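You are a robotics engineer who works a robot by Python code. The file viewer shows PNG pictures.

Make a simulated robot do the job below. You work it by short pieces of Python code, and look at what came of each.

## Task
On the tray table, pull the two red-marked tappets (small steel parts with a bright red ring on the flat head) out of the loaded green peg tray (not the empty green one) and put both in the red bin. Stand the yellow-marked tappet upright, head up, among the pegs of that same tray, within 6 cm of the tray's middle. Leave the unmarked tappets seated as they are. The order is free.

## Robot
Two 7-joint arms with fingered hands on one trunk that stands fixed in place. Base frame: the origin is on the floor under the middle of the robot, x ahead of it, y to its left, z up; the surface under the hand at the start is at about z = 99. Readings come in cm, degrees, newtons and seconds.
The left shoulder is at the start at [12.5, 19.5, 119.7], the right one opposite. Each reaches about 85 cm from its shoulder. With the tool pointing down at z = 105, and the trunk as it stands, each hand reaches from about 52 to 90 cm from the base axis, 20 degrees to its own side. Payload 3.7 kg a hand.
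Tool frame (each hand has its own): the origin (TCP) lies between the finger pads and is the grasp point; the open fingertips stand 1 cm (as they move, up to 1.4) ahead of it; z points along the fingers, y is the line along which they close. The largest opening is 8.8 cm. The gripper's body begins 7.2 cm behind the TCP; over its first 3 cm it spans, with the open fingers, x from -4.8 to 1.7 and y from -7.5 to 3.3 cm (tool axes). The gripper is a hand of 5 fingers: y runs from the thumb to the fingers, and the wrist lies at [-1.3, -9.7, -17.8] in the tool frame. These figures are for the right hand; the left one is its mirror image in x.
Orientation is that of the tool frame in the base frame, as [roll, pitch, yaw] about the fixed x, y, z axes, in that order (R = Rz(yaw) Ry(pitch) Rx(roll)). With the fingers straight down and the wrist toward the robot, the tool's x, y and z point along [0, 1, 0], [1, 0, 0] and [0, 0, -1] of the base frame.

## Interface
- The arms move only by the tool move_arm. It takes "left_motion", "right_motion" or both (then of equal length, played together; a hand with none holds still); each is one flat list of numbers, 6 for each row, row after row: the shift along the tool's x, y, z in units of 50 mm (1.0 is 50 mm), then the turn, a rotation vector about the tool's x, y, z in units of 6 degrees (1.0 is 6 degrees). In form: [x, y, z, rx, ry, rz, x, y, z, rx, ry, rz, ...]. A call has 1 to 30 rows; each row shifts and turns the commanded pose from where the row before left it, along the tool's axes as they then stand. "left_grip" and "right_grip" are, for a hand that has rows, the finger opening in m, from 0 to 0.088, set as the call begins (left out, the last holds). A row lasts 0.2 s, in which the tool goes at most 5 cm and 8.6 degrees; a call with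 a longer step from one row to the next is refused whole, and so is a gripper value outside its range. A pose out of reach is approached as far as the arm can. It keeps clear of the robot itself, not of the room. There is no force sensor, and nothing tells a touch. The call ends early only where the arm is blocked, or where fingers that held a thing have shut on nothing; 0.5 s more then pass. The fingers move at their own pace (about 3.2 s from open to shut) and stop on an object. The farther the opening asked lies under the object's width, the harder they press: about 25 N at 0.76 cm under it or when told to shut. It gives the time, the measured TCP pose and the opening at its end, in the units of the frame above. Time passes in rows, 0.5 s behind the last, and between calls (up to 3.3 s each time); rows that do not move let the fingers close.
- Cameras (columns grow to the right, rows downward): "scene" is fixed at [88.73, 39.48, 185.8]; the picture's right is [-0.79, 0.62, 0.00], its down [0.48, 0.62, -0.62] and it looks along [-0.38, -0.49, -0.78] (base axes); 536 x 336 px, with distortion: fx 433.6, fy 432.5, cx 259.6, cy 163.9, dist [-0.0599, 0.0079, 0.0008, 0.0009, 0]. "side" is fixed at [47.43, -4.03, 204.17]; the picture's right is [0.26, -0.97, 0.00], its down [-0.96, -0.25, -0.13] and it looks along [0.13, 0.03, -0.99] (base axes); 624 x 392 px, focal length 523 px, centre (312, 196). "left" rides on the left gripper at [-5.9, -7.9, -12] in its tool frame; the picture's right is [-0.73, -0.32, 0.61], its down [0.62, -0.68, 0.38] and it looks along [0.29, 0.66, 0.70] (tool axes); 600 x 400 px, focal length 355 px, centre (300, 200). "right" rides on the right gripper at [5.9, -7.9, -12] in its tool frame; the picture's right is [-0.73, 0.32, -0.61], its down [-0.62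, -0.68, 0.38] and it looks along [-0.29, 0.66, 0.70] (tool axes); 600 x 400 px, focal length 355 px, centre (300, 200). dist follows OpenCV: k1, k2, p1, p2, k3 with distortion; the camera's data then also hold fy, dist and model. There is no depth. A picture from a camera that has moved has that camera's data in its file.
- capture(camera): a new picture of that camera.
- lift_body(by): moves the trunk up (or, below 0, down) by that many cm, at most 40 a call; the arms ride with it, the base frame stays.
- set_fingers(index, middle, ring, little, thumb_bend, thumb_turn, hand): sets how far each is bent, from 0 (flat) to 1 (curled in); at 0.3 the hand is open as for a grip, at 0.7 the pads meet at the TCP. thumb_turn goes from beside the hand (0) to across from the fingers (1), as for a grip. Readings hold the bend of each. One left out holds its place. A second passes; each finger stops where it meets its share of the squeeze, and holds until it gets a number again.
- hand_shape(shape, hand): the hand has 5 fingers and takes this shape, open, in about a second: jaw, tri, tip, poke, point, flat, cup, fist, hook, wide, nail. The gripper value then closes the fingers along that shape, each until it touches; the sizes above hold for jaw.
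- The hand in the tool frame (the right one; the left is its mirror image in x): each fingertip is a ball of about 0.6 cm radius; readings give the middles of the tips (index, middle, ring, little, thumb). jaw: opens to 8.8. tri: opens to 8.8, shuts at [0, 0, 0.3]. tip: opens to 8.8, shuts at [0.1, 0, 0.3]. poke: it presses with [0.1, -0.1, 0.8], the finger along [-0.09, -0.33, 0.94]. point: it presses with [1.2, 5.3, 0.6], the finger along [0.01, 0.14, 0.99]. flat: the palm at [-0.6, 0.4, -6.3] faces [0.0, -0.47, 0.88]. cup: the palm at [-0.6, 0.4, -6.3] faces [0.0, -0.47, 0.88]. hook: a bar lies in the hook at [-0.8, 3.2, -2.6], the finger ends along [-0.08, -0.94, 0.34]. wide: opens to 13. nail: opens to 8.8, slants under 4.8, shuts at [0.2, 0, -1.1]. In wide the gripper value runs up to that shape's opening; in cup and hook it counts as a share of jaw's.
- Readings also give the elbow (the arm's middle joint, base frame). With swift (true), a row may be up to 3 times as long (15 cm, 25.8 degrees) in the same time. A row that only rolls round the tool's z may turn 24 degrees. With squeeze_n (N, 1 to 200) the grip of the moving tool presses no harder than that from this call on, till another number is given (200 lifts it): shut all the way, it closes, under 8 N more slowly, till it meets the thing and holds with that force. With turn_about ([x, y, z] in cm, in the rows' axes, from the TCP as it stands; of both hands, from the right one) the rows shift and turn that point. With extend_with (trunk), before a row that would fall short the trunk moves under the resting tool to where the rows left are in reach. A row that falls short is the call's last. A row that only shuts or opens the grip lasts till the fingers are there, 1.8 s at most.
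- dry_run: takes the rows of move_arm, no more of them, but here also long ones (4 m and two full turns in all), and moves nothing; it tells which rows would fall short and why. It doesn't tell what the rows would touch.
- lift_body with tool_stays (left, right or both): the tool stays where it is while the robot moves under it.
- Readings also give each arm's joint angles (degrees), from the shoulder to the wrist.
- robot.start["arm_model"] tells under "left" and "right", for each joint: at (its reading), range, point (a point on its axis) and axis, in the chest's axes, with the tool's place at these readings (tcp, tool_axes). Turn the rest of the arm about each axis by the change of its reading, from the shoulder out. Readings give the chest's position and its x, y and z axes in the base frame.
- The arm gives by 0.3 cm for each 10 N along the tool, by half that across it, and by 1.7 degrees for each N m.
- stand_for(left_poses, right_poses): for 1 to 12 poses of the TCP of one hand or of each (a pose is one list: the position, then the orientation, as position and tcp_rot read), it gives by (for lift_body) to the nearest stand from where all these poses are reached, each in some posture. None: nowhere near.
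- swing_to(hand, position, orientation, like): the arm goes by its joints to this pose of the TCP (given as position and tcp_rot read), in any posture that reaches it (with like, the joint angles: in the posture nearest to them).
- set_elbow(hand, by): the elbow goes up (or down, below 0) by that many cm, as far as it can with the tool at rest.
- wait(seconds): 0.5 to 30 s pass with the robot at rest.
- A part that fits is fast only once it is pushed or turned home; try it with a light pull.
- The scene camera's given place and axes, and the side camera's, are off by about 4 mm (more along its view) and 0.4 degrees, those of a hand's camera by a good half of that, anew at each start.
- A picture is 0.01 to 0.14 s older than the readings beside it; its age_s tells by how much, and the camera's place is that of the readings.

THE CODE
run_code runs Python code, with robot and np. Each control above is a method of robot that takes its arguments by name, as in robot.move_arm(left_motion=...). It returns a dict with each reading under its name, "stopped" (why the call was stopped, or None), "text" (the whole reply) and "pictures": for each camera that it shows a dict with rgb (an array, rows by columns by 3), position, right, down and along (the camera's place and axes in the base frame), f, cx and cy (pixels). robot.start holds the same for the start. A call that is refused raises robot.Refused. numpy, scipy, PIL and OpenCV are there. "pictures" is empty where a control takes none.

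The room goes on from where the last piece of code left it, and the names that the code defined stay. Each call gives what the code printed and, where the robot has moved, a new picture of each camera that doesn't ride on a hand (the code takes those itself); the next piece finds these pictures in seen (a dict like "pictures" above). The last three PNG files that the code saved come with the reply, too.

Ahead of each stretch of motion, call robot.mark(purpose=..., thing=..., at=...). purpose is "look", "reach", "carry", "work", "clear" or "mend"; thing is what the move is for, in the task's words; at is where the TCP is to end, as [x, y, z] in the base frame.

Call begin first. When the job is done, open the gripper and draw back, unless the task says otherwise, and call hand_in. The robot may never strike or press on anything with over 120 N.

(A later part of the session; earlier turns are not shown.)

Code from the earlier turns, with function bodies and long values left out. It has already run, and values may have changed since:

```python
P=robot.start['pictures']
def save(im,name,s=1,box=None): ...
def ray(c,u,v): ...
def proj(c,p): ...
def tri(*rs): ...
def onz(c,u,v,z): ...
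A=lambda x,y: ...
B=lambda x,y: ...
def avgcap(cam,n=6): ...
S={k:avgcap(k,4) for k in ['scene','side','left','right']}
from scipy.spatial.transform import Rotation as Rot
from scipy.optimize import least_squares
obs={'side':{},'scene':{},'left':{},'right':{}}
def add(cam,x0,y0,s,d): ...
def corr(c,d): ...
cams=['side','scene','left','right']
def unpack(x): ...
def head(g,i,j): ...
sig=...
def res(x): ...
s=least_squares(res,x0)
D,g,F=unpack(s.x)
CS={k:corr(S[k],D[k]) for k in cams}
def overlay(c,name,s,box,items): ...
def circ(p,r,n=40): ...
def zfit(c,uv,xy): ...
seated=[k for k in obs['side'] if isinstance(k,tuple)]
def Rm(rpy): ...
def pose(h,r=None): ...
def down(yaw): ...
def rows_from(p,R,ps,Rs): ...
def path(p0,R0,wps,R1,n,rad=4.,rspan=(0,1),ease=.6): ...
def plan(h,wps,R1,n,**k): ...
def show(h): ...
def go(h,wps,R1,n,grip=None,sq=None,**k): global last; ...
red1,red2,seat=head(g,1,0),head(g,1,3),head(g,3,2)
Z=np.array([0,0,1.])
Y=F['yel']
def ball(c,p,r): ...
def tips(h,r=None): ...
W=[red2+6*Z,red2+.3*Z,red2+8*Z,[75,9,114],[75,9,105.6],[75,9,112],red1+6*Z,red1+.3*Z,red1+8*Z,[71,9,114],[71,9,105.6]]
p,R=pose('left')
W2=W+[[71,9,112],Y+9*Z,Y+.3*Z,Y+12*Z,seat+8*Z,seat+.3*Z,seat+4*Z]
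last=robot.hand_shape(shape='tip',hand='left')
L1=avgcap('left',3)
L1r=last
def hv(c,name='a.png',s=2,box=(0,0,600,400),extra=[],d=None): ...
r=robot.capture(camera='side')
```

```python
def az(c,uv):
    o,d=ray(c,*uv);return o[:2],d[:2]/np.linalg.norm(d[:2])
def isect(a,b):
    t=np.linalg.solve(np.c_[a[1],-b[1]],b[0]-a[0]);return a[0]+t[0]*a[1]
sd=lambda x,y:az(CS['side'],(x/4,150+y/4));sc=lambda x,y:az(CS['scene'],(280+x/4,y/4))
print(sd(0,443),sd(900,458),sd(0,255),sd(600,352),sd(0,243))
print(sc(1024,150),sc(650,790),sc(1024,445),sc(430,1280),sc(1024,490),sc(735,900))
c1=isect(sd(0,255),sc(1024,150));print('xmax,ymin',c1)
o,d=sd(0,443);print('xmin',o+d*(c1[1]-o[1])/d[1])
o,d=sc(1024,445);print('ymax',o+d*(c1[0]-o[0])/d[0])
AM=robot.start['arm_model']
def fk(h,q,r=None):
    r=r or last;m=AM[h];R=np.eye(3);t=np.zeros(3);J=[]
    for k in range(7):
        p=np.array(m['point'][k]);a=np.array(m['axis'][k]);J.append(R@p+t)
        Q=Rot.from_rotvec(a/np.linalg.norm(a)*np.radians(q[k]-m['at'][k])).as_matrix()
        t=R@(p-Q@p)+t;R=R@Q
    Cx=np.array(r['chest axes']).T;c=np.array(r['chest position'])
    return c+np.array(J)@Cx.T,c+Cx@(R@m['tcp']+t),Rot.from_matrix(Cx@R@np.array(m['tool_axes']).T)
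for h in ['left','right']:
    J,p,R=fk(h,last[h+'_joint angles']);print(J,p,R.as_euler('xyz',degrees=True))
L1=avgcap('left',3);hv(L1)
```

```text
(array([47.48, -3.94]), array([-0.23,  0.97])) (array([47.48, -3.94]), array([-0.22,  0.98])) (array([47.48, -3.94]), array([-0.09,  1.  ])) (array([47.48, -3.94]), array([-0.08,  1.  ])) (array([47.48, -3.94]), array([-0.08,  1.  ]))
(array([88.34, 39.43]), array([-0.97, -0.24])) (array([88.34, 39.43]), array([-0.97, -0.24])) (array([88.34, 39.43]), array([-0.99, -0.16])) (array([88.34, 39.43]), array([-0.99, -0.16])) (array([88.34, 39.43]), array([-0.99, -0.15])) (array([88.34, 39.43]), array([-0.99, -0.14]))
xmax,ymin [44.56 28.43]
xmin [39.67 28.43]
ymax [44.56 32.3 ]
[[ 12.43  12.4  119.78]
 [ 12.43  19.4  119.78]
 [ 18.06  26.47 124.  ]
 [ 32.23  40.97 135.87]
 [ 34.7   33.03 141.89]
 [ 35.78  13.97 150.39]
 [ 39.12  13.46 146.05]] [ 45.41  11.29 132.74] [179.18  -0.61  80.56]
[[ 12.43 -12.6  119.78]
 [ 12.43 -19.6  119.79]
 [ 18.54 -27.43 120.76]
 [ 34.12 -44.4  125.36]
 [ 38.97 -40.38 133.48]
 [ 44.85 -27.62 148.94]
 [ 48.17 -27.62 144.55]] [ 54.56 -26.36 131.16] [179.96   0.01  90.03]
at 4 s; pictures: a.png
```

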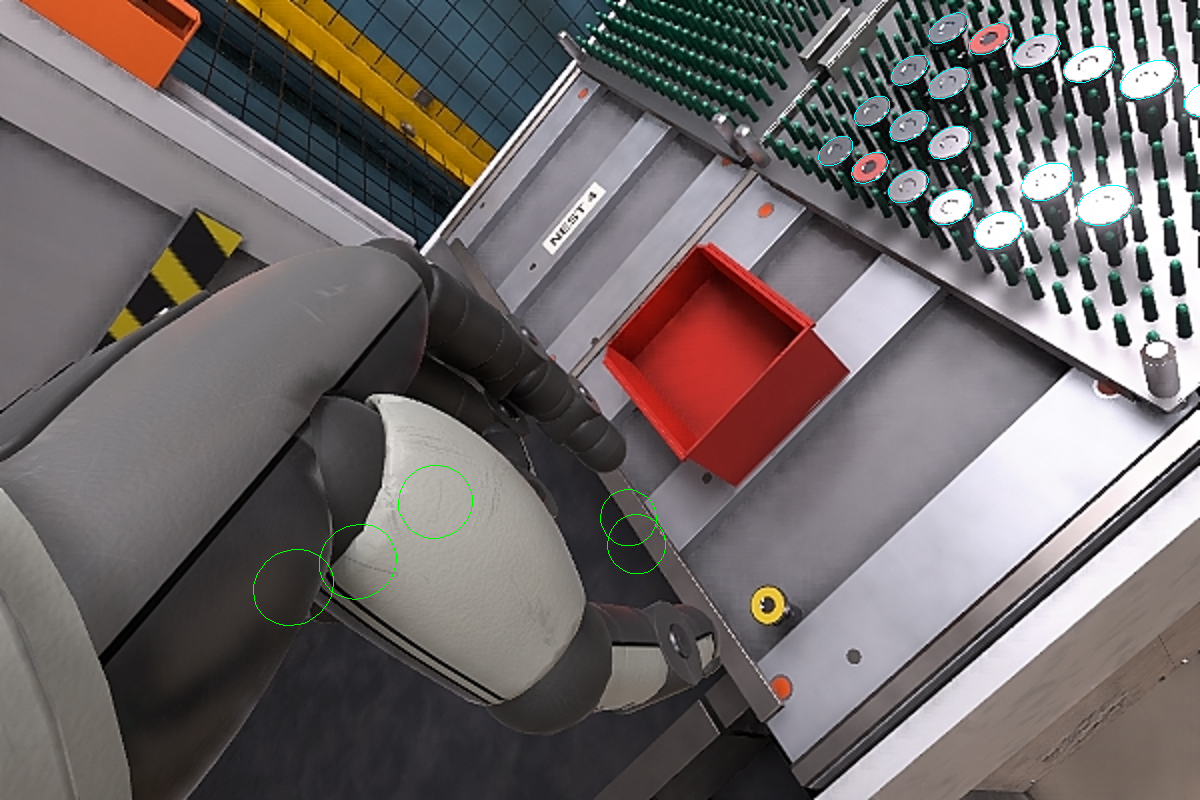

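```python
def swivel(J,h):
    s,e,w=J[1],J[3],J[5];u=(w-s)/np.linalg.norm(w-s);up=Z-u*u[2];up/=np.linalg.norm(up)
    out=np.cross(up,u)*(1 if h=='left' else -1);v=e-s
    return np.degrees(np.arctan2(v@up,v@out))
def ik(h,p,R,sw,q0,r=None):
    def f(q):
        J,pp,RR=fk(h,q,r);return np.r_[pp-p,np.degrees((R.inv()*RR).as_rotvec())*.3,(swivel(J,h)-sw)*.1]
    s=least_squares(f,np.array(q0,float));rg=np.array(AM[h]['range'])
    return s.x,s.cost,np.min(np.minimum(s.x-rg[:,0],rg[:,1]-s.x))
for h in ['left','right']: print(h,swivel(fk(h,last[h+'_joint angles'])[0],h))
q0=last['right_joint angles']
for nm,p in [('red2',red2),('red1',red1),('bin',np.array([72,8,110.])),('yel',Y),('seat',seat)]:
    for yaw in [45,90,135]:
        for sw in [-30,0,30,60]:
            q,c,m=ik('right',p,down(yaw),sw,q0);J=fk('right',q)[0]
            print(nm,yaw,sw,np.round(q),'%.2f margin %.0f'%(c,m),np.round(J[3]),np.round(J[5]))
```

```text
left -3.1885769966909714
right -35.70014022239374
red2 45 -30 [  88.   26.  -56.   81. -150.  109. -103.] 0.00 margin 6 [ 43. -32. 113.] [ 65. -13. 124.]
red2 45 0 [ 108.   31.  -89.   81. -124.   95.  -88.] 0.00 margin 20 [ 42. -34. 122.] [ 65. -13. 124.]
red2 45 30 [ 129.   26. -123.   81. -102.   77.  -80.] 0.00 margin 24 [ 41. -32. 131.] [ 65. -13. 124.]
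red2 45 60 [ 142.   12. -151.   81.  -80.   57.  -80.] 0.00 margin -4 [ 40. -25. 138.] [ 65. -13. 124.]
red2 90 -30 [  85.   36.  -52.   88. -133.   86. -142.] 0.00 margin 29 [ 40. -37. 112.] [ 63. -20. 124.]
red2 90 0 [ 109.   42.  -90.   88. -114.   68. -130.] 0.00 margin 42 [ 39. -40. 122.] [ 63. -20. 124.]
red2 90 30 [ 133.   36. -128.   88.  -97.   47. -123.] 0.00 margin 19 [ 38. -37. 132.] [ 63. -20. 124.]
red2 90 60 [ 147.   20. -157.   88.  -73.   26. -126.] 0.00 margin -10 [ 38. -30. 139.] [ 63. -20. 124.]
red2 135 -30 [  87.   37.  -52.   75. -101.   76. -196.] 0.00 margin -24 [ 40. -38. 113.] [ 66. -27. 124.]
red2 135 0 [ 109.   43.  -91.   75.  -78.   57. -196.] 0.00 margin -24 [ 39. -40. 122.] [ 66. -27. 124.]
red2 135 30 [ 131.   37. -129.   75.  -47.   41. -207.] 0.00 margin -35 [ 38. -38. 130.] [ 66. -27. 124.]
red2 135 60 [ 142.   23. -160.   75.    0.   33. -236.] 0.00 margin -64 [ 39. -32. 137.] [ 66. -27. 124.]
red1 45 -30 [  91.   11.  -60.   73. -152.  112.  -97.] 0.00 margin 3 [ 45. -24. 114.] [ 65.  -2. 124.]
red1 45 0 [ 108.   16.  -89.   73. -124.  100.  -83.] 0.00 margin 15 [ 45. -26. 122.] [ 65.  -2. 124.]
red1 45 30 [ 125.   12. -118.   73. -100.   83.  -76.] 0.00 margin 29 [ 44. -24. 130.] [ 65.  -2. 124.]
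red1 45 60 [ 138.    1. -144.   73.  -76.   64.  -76.] 0.00 margin 3 [ 42. -18. 136.] [ 65.  -2. 124.]
red1 90 -30 [  88.   23.  -57.   85. -138.   90. -133.] 0.00 margin 25 [ 43. -30. 112.] [ 63.  -9. 124.]
red1 90 0 [ 108.   29.  -89.   85. -118.   73. -120.] 0.00 margin 42 [ 43. -33. 122.] [ 63.  -9. 124.]
red1 90 30 [ 129.   24. -121.   85. -100.   53. -113.] 0.00 margin 26 [ 42. -31. 132.] [ 63.  -9. 124.]
red1 90 60 [ 143.   10. -149.   85.  -78.   33. -113.] 0.00 margin -2 [ 40. -24. 139.] [ 63.  -9. 124.]
red1 135 -30 [  89.   27.  -56.   76. -109.   75. -184.] 0.00 margin -12 [ 43. -32. 113.] [ 66. -16. 124.]
red1 135 0 [ 108.   32.  -90.   76.  -86.   56. -181.] 0.00 margin -9 [ 42. -35. 122.] [ 66. -16. 124.]
red1 135 30 [ 128.   27. -124.   76.  -58.   38. -189.] 0.00 margin -17 [ 41. -33. 131.] [ 66. -16. 124.]
red1 135 60 [ 140.   14. -153.   76.   -9.   27. -219.] 0.00 margin -47 [ 40. -26. 137.] [ 66. -16. 124.]
bin 45 -30 [ 102.  -17.  -60.   40. -155.  107.  -95.] 0.00 margin 6 [ 44.  -8. 120.] [ 64.  14. 128.]
bin 45 0 [ 112.  -14.  -86.   40. -125.  101.  -87.] 0.00 margin 9 [ 44.  -9. 124.] [ 64.  14. 128.]
bin 45 30 [ 121.  -15. -112.   40.  -96.   91.  -84.] 0.00 margin 8 [ 43.  -8. 128.] [ 64.  14. 128.]
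bin 45 60 [ 130.  -21. -138.   40.  -68.   81.  -85.] 0.00 margin 2 [ 41.  -6. 131.] [ 64.  14. 128.]
bin 90 -30 [  96.   -1.  -60.   66. -142.   92. -127.] 0.00 margin 22 [ 46. -17. 117.] [ 62.   7. 128.]
bin 90 0 [ 111.    4.  -86.   66. -118.   79. -116.] 0.00 margin 27 [ 46. -19. 124.] [ 62.   7. 128.]
bin 90 30 [ 127.    1. -113.   66.  -95.   63. -111.] 0.00 margin 24 [ 44. -18. 131.] [ 62.   7. 128.]
bin 90 60 [ 139.   -8. -138.   66.  -68.   47. -114.] 0.00 margin 9 [ 40. -13. 137.] [ 62.   7. 128.]
bin 135 -30 [  97.    6.  -59.   63. -115.   76. -174.] 0.00 margin -2 [ 46. -20. 117.] [ 66.   0. 128.]
bin 135 0 [ 111.   10.  -87.   63.  -91.   60. -170.] 0.00 margin 2 [ 45. -22. 124.] [ 66.   0. 128.]
bin 135 30 [ 126.    7. -115.   63.  -63.   44. -175.] 0.00 margin -3 [ 44. -21. 131.] [ 66.   0. 128.]
bin 135 60 [ 138.   -2. -142.   63.  -23.   33. -194.] 0.00 margin -22 [ 41. -16. 136.] [ 66.   0. 128.]
yel 45 -30 [  88.  -20.  -69.   69. -151.  126.  -70.] 0.00 margin -11 [ 42.  -6. 112.] [ 49.  23. 121.]
yel 45 0 [ 105.  -17.  -89.   69. -119.  114.  -56.] 0.00 margin 1 [ 43.  -7. 120.] [ 49.  23. 121.]
yel 45 30 [ 122.  -20. -109.   69.  -93.   97.  -51.] 0.00 margin 3 [ 42.  -6. 128.] [ 49.  23. 121.]
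yel 45 60 [ 137.  -28. -128.   69.  -69.   80.  -53.] 0.00 margin -5 [ 37.  -2. 134.] [ 49.  23. 121.]
yel 90 -30 [  85.   -7.  -69.   90. -150.  107. -104.] 0.00 margin 8 [ 44. -13. 110.] [ 47.  16. 121.]
yel 90 0 [ 105.   -3.  -89.   90. -126.   93.  -88.] 0.00 margin 20 [ 45. -15. 120.] [ 47.  16. 121.]
yel 90 30 [ 125.   -7. -110.   90. -107.   73.  -78.] 0.00 margin 16 [ 43. -13. 130.] [ 47.  16. 121.]
yel 90 60 [ 143.  -17. -128.   90.  -88.   51.  -75.] 0.00 margin 6 [ 38.  -8. 138.] [ 47.  16. 121.]
yel 135 -30 [  85.    3.  -66.   94. -132.   83. -145.] 0.00 margin 26 [ 44. -18. 110.] [ 50.  10. 121.]
yel 135 0 [ 105.    7.  -89.   94. -116.   64. -132.] 0.00 margin 30 [ 46. -21. 120.] [ 50.  10. 121.]
yel 135 30 [ 126.    3. -113.   94. -102.   43. -123.] 0.00 margin 26 [ 44. -19. 131.] [ 50.  10. 121.]
yel 135 60 [ 144.   -8. -133.   94.  -83.   20. -121.] 0.00 margin 14 [ 39. -13. 139.] [ 50.  10. 121.]
seat 45 -30 [  84.   27.  -55.   99. -148.  121.  -94.] 0.00 margin -6 [ 42. -33. 111.] [ 57.  -9. 124.]
seat 45 0 [ 109.   34.  -89.   99. -122.  104.  -76.] 0.00 margin 11 [ 42. -36. 122.] [ 57.  -9. 124.]
seat 45 30 [ 133.   28. -122.   99. -102.   83.  -67.] 0.00 margin 25 [ 40. -33. 133.] [ 57.  -9. 124.]
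seat 45 60 [ 149.   12. -149.   99.  -84.   59.  -66.] 0.00 margin -2 [ 37. -25. 141.] [ 57.  -9. 124.]
seat 90 -30 [  80.   38.  -50.  106. -134.   95. -131.] 0.00 margin 20 [ 38. -38. 110.] [ 55. -16. 124.]
seat 90 0 [ 109.   46.  -89.  106. -118.   75. -116.] 0.00 margin 38 [ 38. -42. 122.] [ 55. -16. 124.]
seat 90 30 [ 139.   38. -129.  106. -106.   52. -106.] 0.00 margin 18 [ 36. -38. 134.] [ 55. -16. 124.]
seat 90 60 [ 155.   20. -156.  106.  -94.   28. -100.] 0.00 margin -9 [ 35. -30. 142.] [ 55. -16. 124.]
seat 135 -30 [  81.   42.  -48.   97. -106.   79. -181.] 0.00 margin -9 [ 37. -40. 111.] [ 59. -23. 124.]
seat 135 0 [ 110.   50.  -91.   97.  -87.   56. -178.] 0.00 margin -6 [ 36. -43. 122.] [ 59. -23. 124.]
seat 135 30 [ 139.   42. -133.   97.  -62.   34. -186.] 0.00 margin -14 [ 35. -40. 133.] [ 59. -23. 124.]
seat 135 60 [ 153.   24. -161.   97.   -3.   20. -230.] 0.00 margin -58 [ 35. -32. 141.] [ 59. -23. 124.]
at 4 s; pictures: none, as the robot has not moved
```

```python
robot.mark(purpose='mend',thing='left arm, away from the post',at=[39.6,17.0,137.0])
go('left',[[39.6,17.0,137.0]],down(90),6)
def simik(h,q,ps,Rs,r=None):
    q=np.array(q,float);rg=np.array(AM[h]['range']);out=[]
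    for p,R in zip(ps,Rs):
        for it in range(6):
            def e(q):
                J,pp,RR=fk(h,q,r);return np.r_[(p-pp)/100,(R*RR.inv()).as_rotvec()]
            e0=e(q);Jm=np.array([(e0-e(q+np.eye(7)[k]*.01))/.01 for k in range(7)]).T
            q=np.clip(q+np.linalg.pinv(Jm)@e0,rg[:,0],rg[:,1])
        out.append(q.copy())
    return out
ps,Rs=path(*pose('left',robot.start),[L1r['left_position']],Rm(L1r['left_tcp_rot']),8)
print(simik('left',robot.start['left_joint angles'],ps,Rs)[-1],L1r['left_joint angles'])
def predict(h,legs):
    p,R=pose(h);q=last[h+'_joint angles']
    for w,R1 in legs:
        ps,Rs=path(p,R,w,R1,12);q=simik(h,q,ps,Rs)[-1];J=fk(h,q)[0];p,R=ps[-1],R1
        print(p,np.round(q),'sw %.0f'%swivel(J,h),J[3])
predict('right',[([red2+11*Z,red2+4*Z],down(45)),([red2],down(45)),([red2+8*Z,[74,8,114],[74,8,106]],down(75)),([red1],down(45)),([[71,8,106]],down(80)),([Y],down(110)),([seat],down(90))])
```

```text
5.8 None 
 position: [39.62, 17.03, 136.87] 
 tcp_rot: [-180.0, -0.2, 90.1] 
 finger_gap: 3.86 
 fingertips: [[-0.04, 2.48, 0.46], [0.68, -0.29, -3.93], [2.05, -0.6, -4.65], [3.0, -0.75, -5.17], [0.04, -2.59, 0.2]] 
 bend: [0.52, 0.93, 0.95, 0.96, 0.52, 1.0] 
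 joint angles: [149.1, 50.5, -67.0, 116.0, 108.2, -113.6, 70.2] 
 elbow: [28.18, 43.55, 137.21] [10.52, -0.12, 120.3]
[ 139.16   44.72  -68.02  116.45   98.94 -103.7    65.2 ] [141.3, 45.1, -70.8, 116.4, 99.8, -101.9, 65.0]
[ 72.27 -18.78 110.06] [  99.   28.  -67.   79. -138.  108.  -99.] sw -19 [ 43.11 -32.82 118.12]
[ 72.27 -18.78 106.06] [  95.   29.  -68.   81. -140.  105.  -97.] sw -19 [ 42.73 -33.25 116.04]
[ 74.   8. 106.] [ 100.   -4.  -72.   55. -139.   89. -111.] sw -18 [ 45.43 -14.47 118.15]
[ 72.3   -8.   106.06] [  97.   14.  -70.   73. -141.  108.  -91.] sw -19 [ 45.28 -25.05 116.64]
[ 71.   8. 106.] [  98.    1.  -73.   68. -138.   92. -110.] sw -18 [ 45.69 -17.39 117.17]
[ 56.32  17.48 102.86] [  93.    0.  -76.   94. -136.   90. -114.] sw -18 [ 45.19 -16.98 113.64]
[ 65.09 -15.17 106.06] [  91.   43.  -65.  106. -127.   87. -124.] sw -18 [ 38.15 -40.41 114.87]
at 6 s; pictures: scene, side
```

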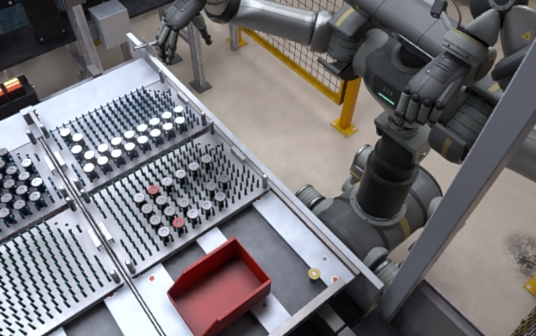

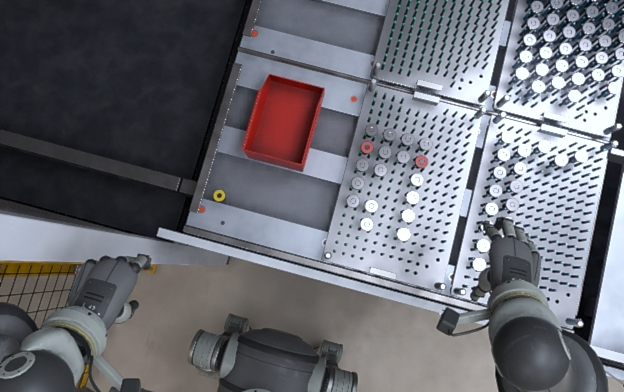

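```python
J=fk('right',last['right_joint angles'])[0];J2=fk('right',[95,29,-68,81,-140,105,-97])[0];J3=fk('right',[93,0,-76,94,-136,90,-114])[0]
it=[(J,'cyan'),(J2,'yellow'),(J3,'magenta')]
overlay(corr(seen['scene'],D['scene']),'a.png',3,(0,0,460,280),it)
overlay(corr(seen['side'],D['side']),'b.png',3,(150,100,624,392),it)
print(onz(CS['scene'],200,88,0),onz(CS['scene'],345,128,0),onz(CS['scene'],130,38,103))
print(robot.dry_run(right_motion=plan('right',[red2+[-1,-.5,11],red2+4*Z],down(45),16,rad=6))['text'])
p,R=pose('right')
W=[red2+4*Z,red2+.1*Z,red2+8*Z,[74,8,114],[74,8,105.4],[74,8,112],red1+5*Z,red1+.1*Z,red1+8*Z,[71,8,114],[71,8,105.4],[71,8,112],Y+9*Z,Y,Y+11*Z,seat+6*Z,seat]
yw=[45,45,45,75,75,75,45,45,45,80,80,80,110,110,110,90,90]
print(robot.dry_run(right_motion=rows_from(p,R,W,[down(a) for a in yw]))['text'])
```

```text
[ -12.05 -147.19    0.  ] [-59.7  -65.49   0.  ] [ 48.06 -77.76 103.  ]
every row is in reach
right fingertips at the last pose, as now bent (base frame): [[76.1, -21.9, 109.7], [75.2, -23.0, 109.6], [74.2, -24.0, 109.9], [73.2, -24.7, 111.5], [68.8, -15.3, 109.8]]
every row is in reach
right fingertips at the last pose, as now bent (base frame): [[70.1, -14.7, 105.7], [70.2, -16.1, 105.6], [70.2, -17.5, 105.9], [70.0, -18.8, 107.5], [60.2, -15.2, 105.8]]
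at 6 s; pictures: scene, side, a.png, b.png
```

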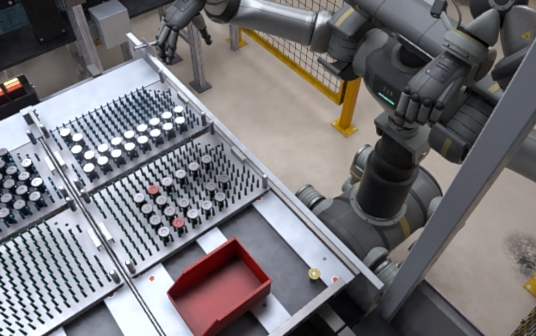

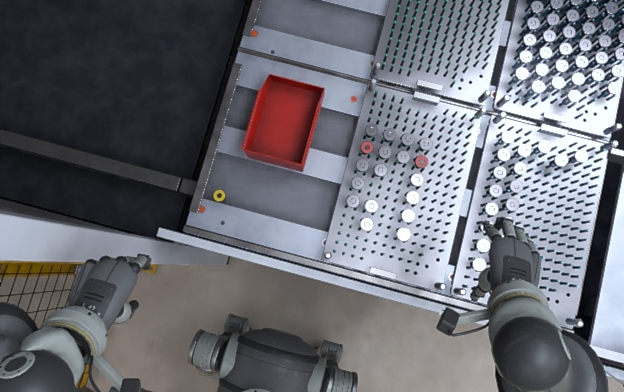

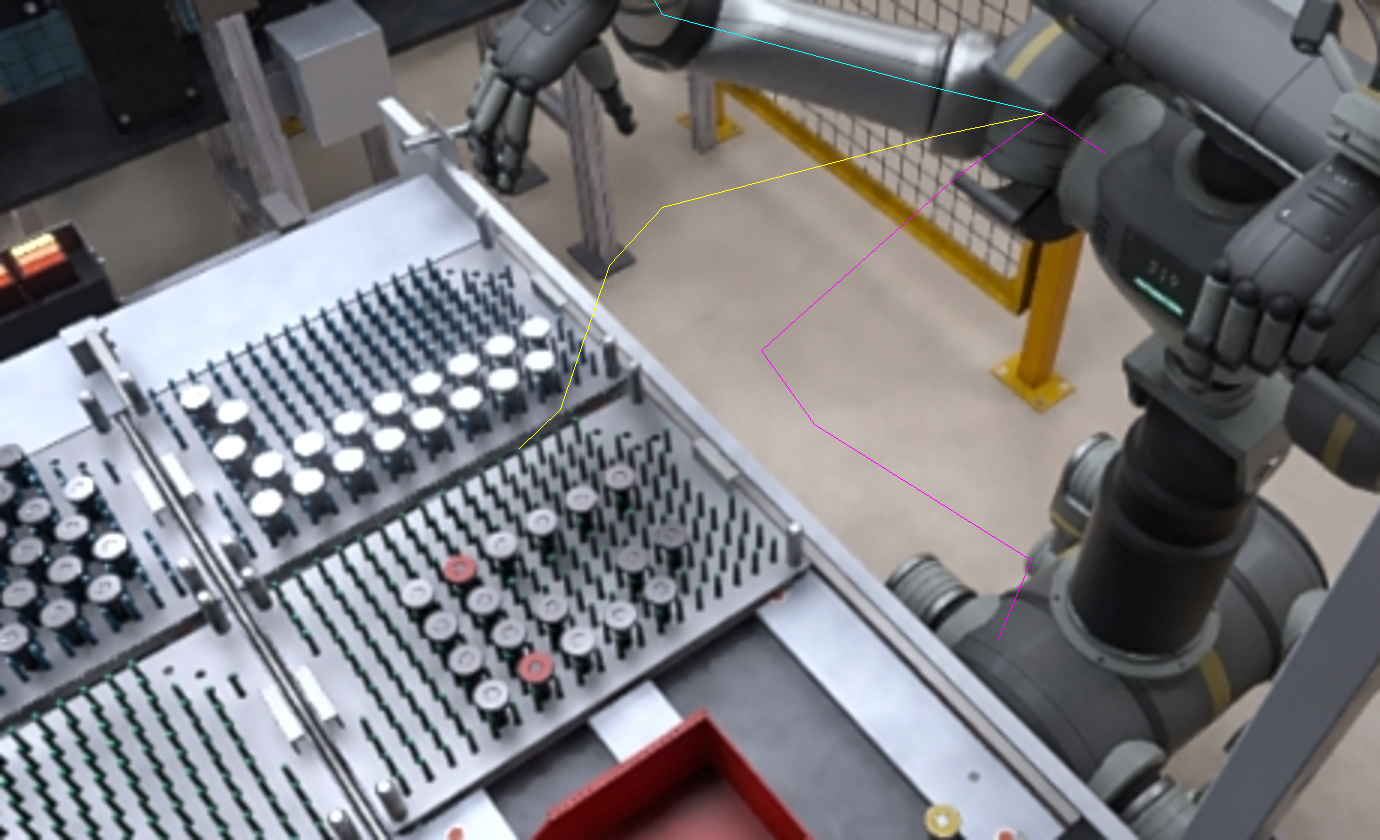

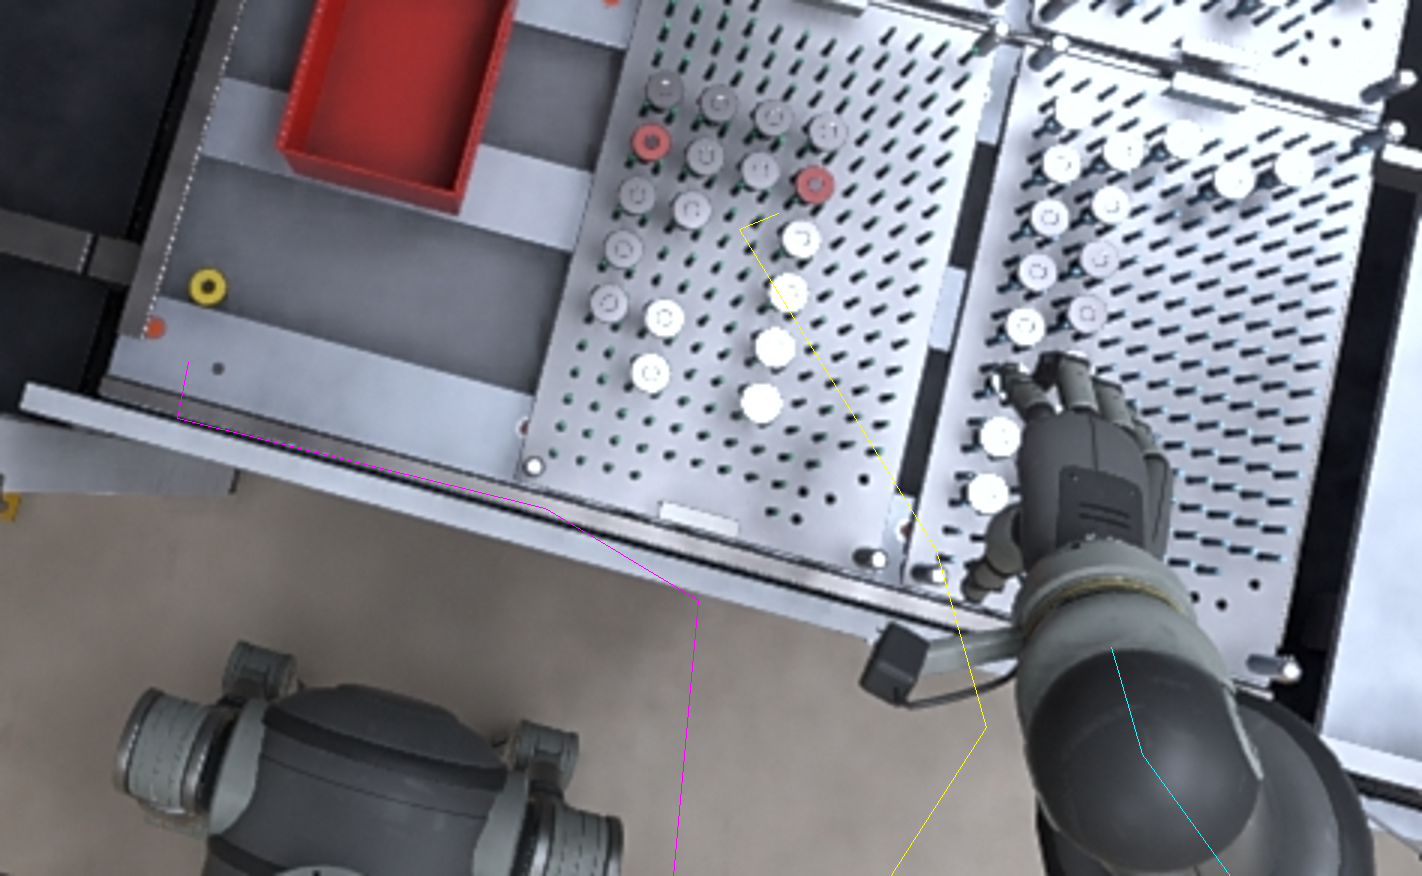

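```python
robot.mark(purpose='reach',thing='first red-marked tappet',at=[float(v) for v in red2+.1*Z])
last=robot.hand_shape(shape='tip',hand='right')
go('right',[red2+[-1,-.5,11],red2+3.5*Z],down(45),17,grip=0.038,rad=6)
def snap(n=3,skip=0):
    for i in range(skip): robot.capture(camera='right')
    return avgcap('right',n)
R1=snap(3,2);R1r=last
def hv(c,name='a.png',s=2,box=(0,0,600,400),extra=[],d=None,r=None):
    cc=corr(c,D['right'] if d is None else d)
    overlay(cc,name,s,box,[(ball(cc,t,.6),'lime') for t in tips('right',r)[[0,4]]]+[(circ(head(g,*k),1.25),'cyan') for k in seated if (head(g,*k)-cc['position'])@cc['along']>3]+extra)
hv(R1);hv(R1,'b.png',4,(100,130,420,400));print(R1['position'])
```

```text
10.6 None 
 position: [72.09, -18.88, 109.29] 
 tcp_rot: [-180.0, 0.1, 44.9] 
 finger_gap: 3.76 
 fingertips: [[0.02, 2.46, 0.33], [-0.72, -0.36, -3.98], [-2.12, -0.64, -4.64], [-3.1, -0.76, -5.2], [0.04, -2.57, 0.14]] 
 bend: [0.53, 0.93, 0.95, 0.96, 0.54, 1.0] 
 joint angles: [106.9, 30.6, -81.1, 79.7, -127.4, 101.0, -92.9] 
 elbow: [42.62, -34.08, 121.67] [10.51, -0.13, 120.31]
[ 70.75  -9.11 121.39]
at 11 s; pictures: scene, side, a.png, b.png
```

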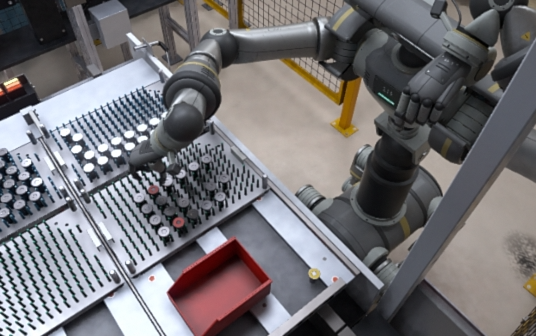

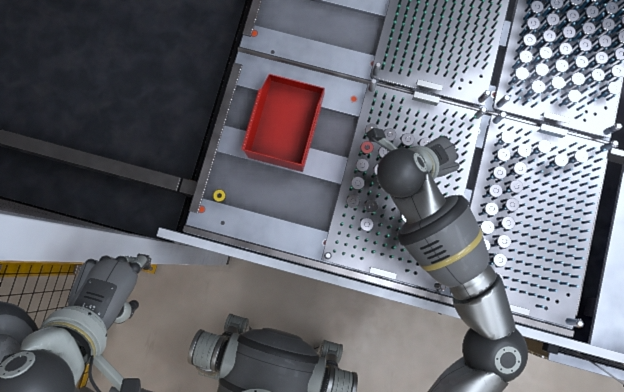

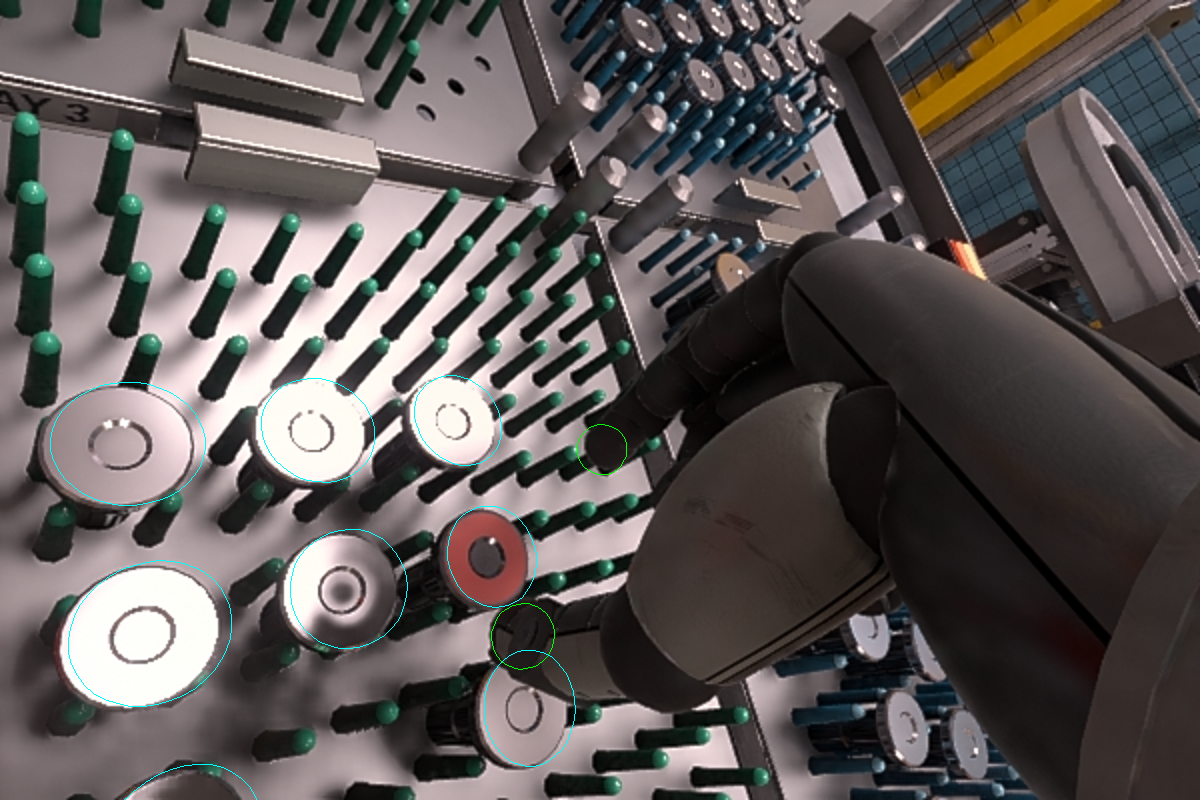

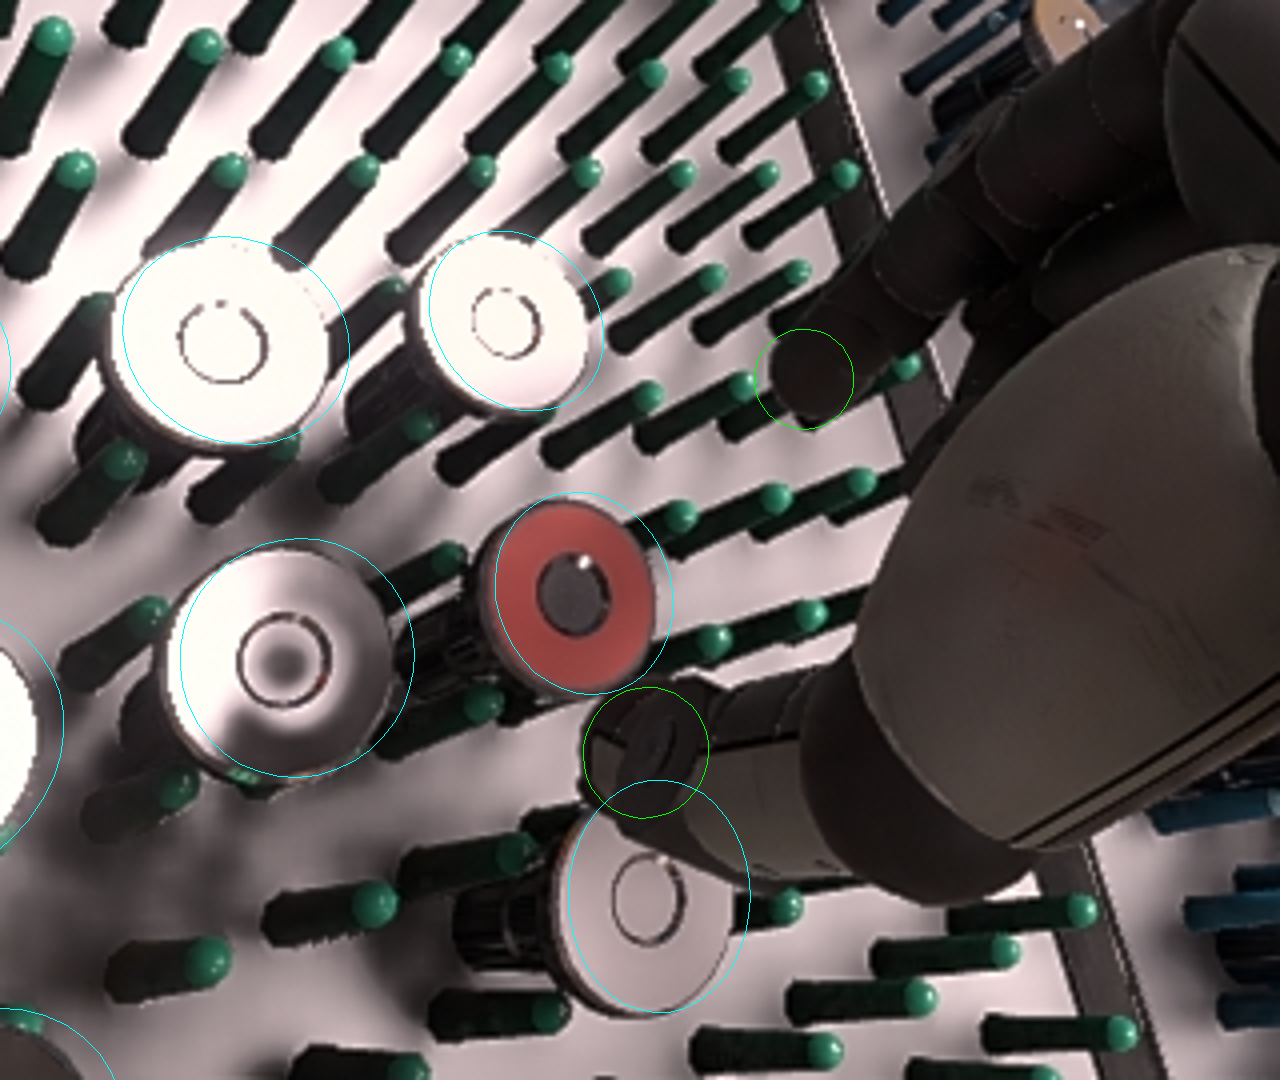

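```python
p0,R0=pose('right',robot.start);c0=P['right']
M0=np.array([c0['right'],c0['down'],c0['along']]).T
camT=R0.inv().apply(c0['position']-p0);camR=R0.inv().as_matrix()@M0;print(camT,camR.T)
def tcp_of(c):
    R=Rot.from_matrix(np.array([c['right'],c['down'],c['along']]).T@camR.T);return c['position']-R.apply(camT),R
p,R=tcp_of(R1);print(p,R.as_euler('xyz',degrees=True))
views=[(k,S[k],obs[k],.3) for k in cams]
def mk(x0,y0,s,d): return {k:(x0+x/s,y0+y/s) for k,(x,y) in d.items()}
o=mk(100,130,4,{(0,2):(223,342),(0,3):(506,322),(1,2):(284,659),(1,3):(573,594),(2,3):(648,899)});o.update(mk(0,0,2,{(0,1):(120,444),(1,1):(143,634)}))
views.append(('right',R1,o,.5))
def bundle(views,x0):
    n=len(views)
    def res(x):
        D,g,F=unpack(x);r=[];E=x[53:].reshape(-1,6)
        for (k,c,o,sg),e in zip(views,E):
            c=corr(c,D[k]+e)
            pp=[head(g,*m) if isinstance(m,tuple) else F[m] for m in o]
            r+=list(((proj(c,pp)-np.array(list(o.values())))/sg).ravel())+list(e/[.03,.03,.03,.06,.06,.06])
        for k in cams:r+=list(D[k]/sig[k])
        r.append((g[3]-3.6)/.005)
        return np.array(r)
    s=least_squares(res,np.r_[x0[:53],np.zeros(6*n)]);print('rms',np.sqrt(np.mean(s.fun**2)),'sd',np.sqrt(np.diag(np.linalg.inv(s.jac.T@s.jac)))[18:32]);return s.x
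X=bundle(views,s.x);D,g,F=unpack(X);print(D,g,F['yel'])
hv(R1,'b.png',4,(100,130,420,400))
hv(S['right'],'a.png',4,(180,100,480,400),r=robot.start)
```

```text
[  5.81  -7.98 -12.02] [[-0.73  0.32 -0.61]
 [-0.62 -0.68  0.38]
 [-0.29  0.66  0.7 ]]
[ 72.29 -18.88 109.38] [179.96   0.06  45.05]
rms 0.4647596078324992 sd [0.11 0.1  0.12 0.1  0.11 0.1  0.09 0.08 0.15 0.   0.1  0.11 0.1  0.18]
{'side': array([-0.1 , -0.14, -0.18,  0.14, -0.17, -0.  ]), 'scene': array([ 0.28, -0.08,  0.12, -0.03,  0.3 , -0.05]), 'left': array([-0.18, -0.02,  0.37, -0.01, -0.19, -0.18]), 'right': array([ 0.07,  0.07,  0.15, -0.16, -0.22,  0.03])} [ 76.03  -7.9  105.96   3.6   -0.11] [ 56.4   17.61 102.77]
at 11 s; pictures: b.png, a.png
```

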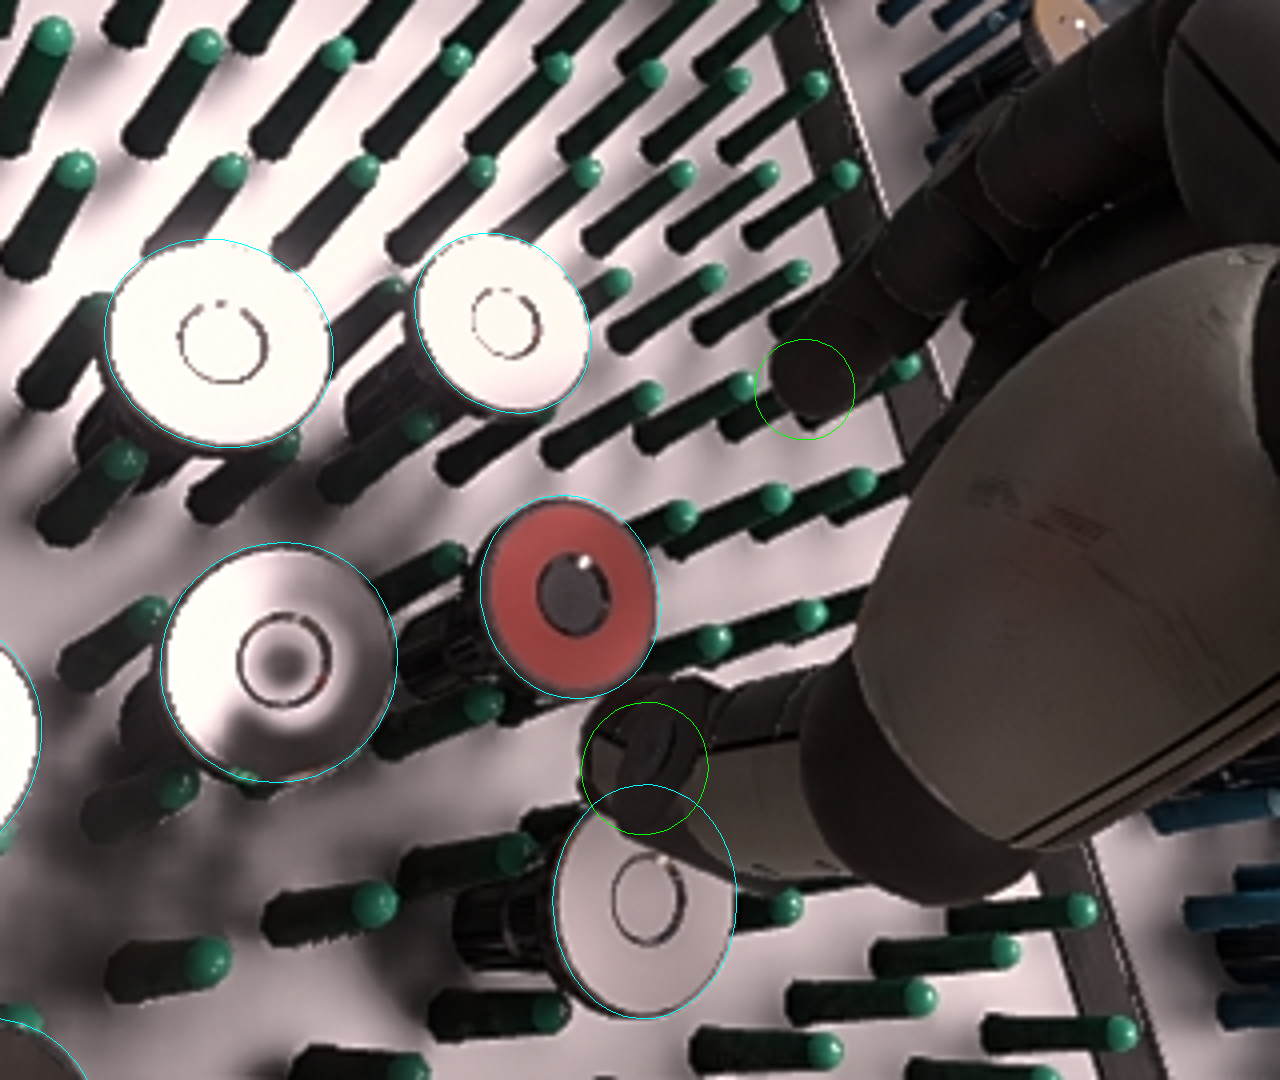

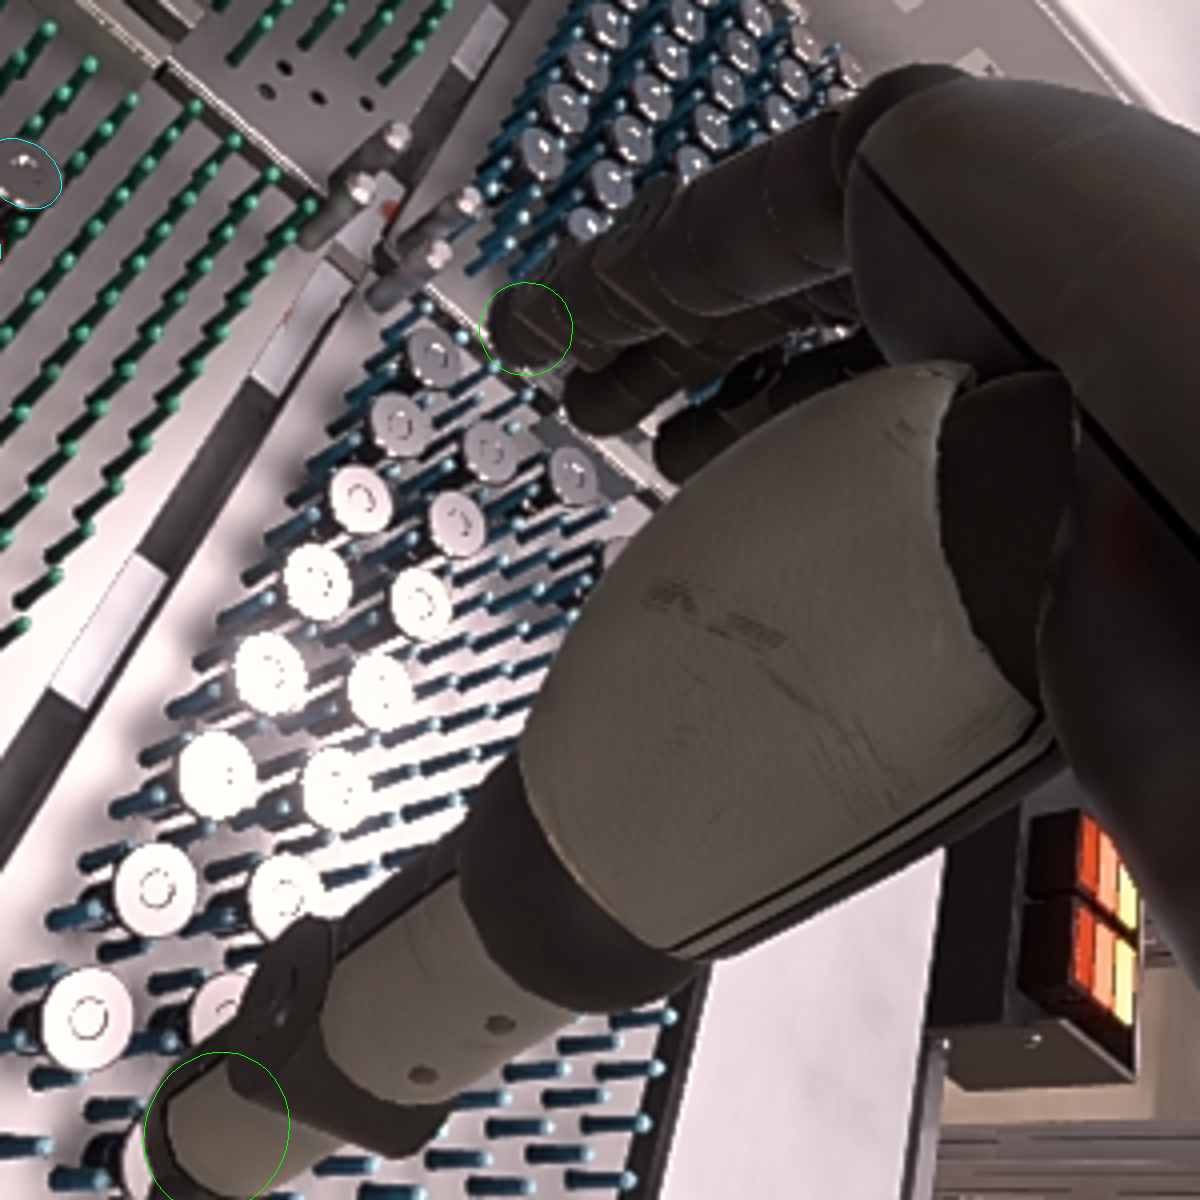

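```python
cc=corr(R1,D['right'])
def ij(p): 
    a=np.radians(g[4]);R=np.array([[np.cos(a),-np.sin(a)],[np.sin(a),np.cos(a)]]);return -(R.T@(p[:2]-g[:2]))/g[3]
for x,y in [(375,905),(208,962),(680,517),(775,497),(714,640),(785,907),(826,1052),(76,171),(53,37),(647,396)]:
    uv=(100+x/4,130+y/4);p=onz(cc,*uv,104.85);k=np.round((ij(p)-.25)*2)/2+.25
    print(k,ij(p),zfit(cc,uv,head(g,*k)[:2]))
red1,red2,seat=head(g,1,0),head(g,1,3),head(g,3,2);Y=F['yel']
ex=[]
for k in [(2,3),(0,3),(1,3)]:
    h=head(g,*k);ex+=[(circ(h-.4*Z,1.25),'yellow'),(circ(h-3.9*Z,.75),'magenta')]
for k in [(1.75,2.25),(1.75,1.75)]:
    h=head(g,*k);h[2]=104.85;ex.append((ball(cc,h,.27),'red'));h[2]=102.1;ex.append((circ(h,.3),'red'))
hv(R1,'b.png',7,(130,180,320,400),extra=ex)
```

```text
[1.75 2.25] [1.76 2.25] (np.float64(104.81977905679116), np.float64(0.025577662581830852))
[1.75 1.75] [1.75 1.74] (np.float64(104.78431363035673), np.float64(0.005422249434678447))
[0.75 3.75] [0.76 3.74] (np.float64(104.80682627853633), np.float64(0.03158120075966418))
[0.75 4.25] [0.75 4.24] (np.float64(104.82170159578662), np.float64(0.006294871206950408))
[1.25 3.75] [1.25 3.75] (np.float64(104.8315313589452), np.float64(0.01093724651079301))
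[2.25 3.75] [2.25 3.74] (np.float64(104.80530140148383), np.float64(0.0024861060567042373))
[2.75 3.75] [2.75 3.75] (np.float64(104.84885885879476), np.float64(0.010329156747948274))
[-0.75  1.75] [-0.73  1.75] (np.float64(104.74653856790496), np.float64(0.020953604056885292))
[-1.25  1.75] [-1.23  1.74] (np.float64(104.76018751384586), np.float64(0.009043652621193856))
[0.25 3.75] [0.25 3.74] (np.float64(104.80832747322944), np.float64(0.001677720368517518))
at 11 s; pictures: b.png
```

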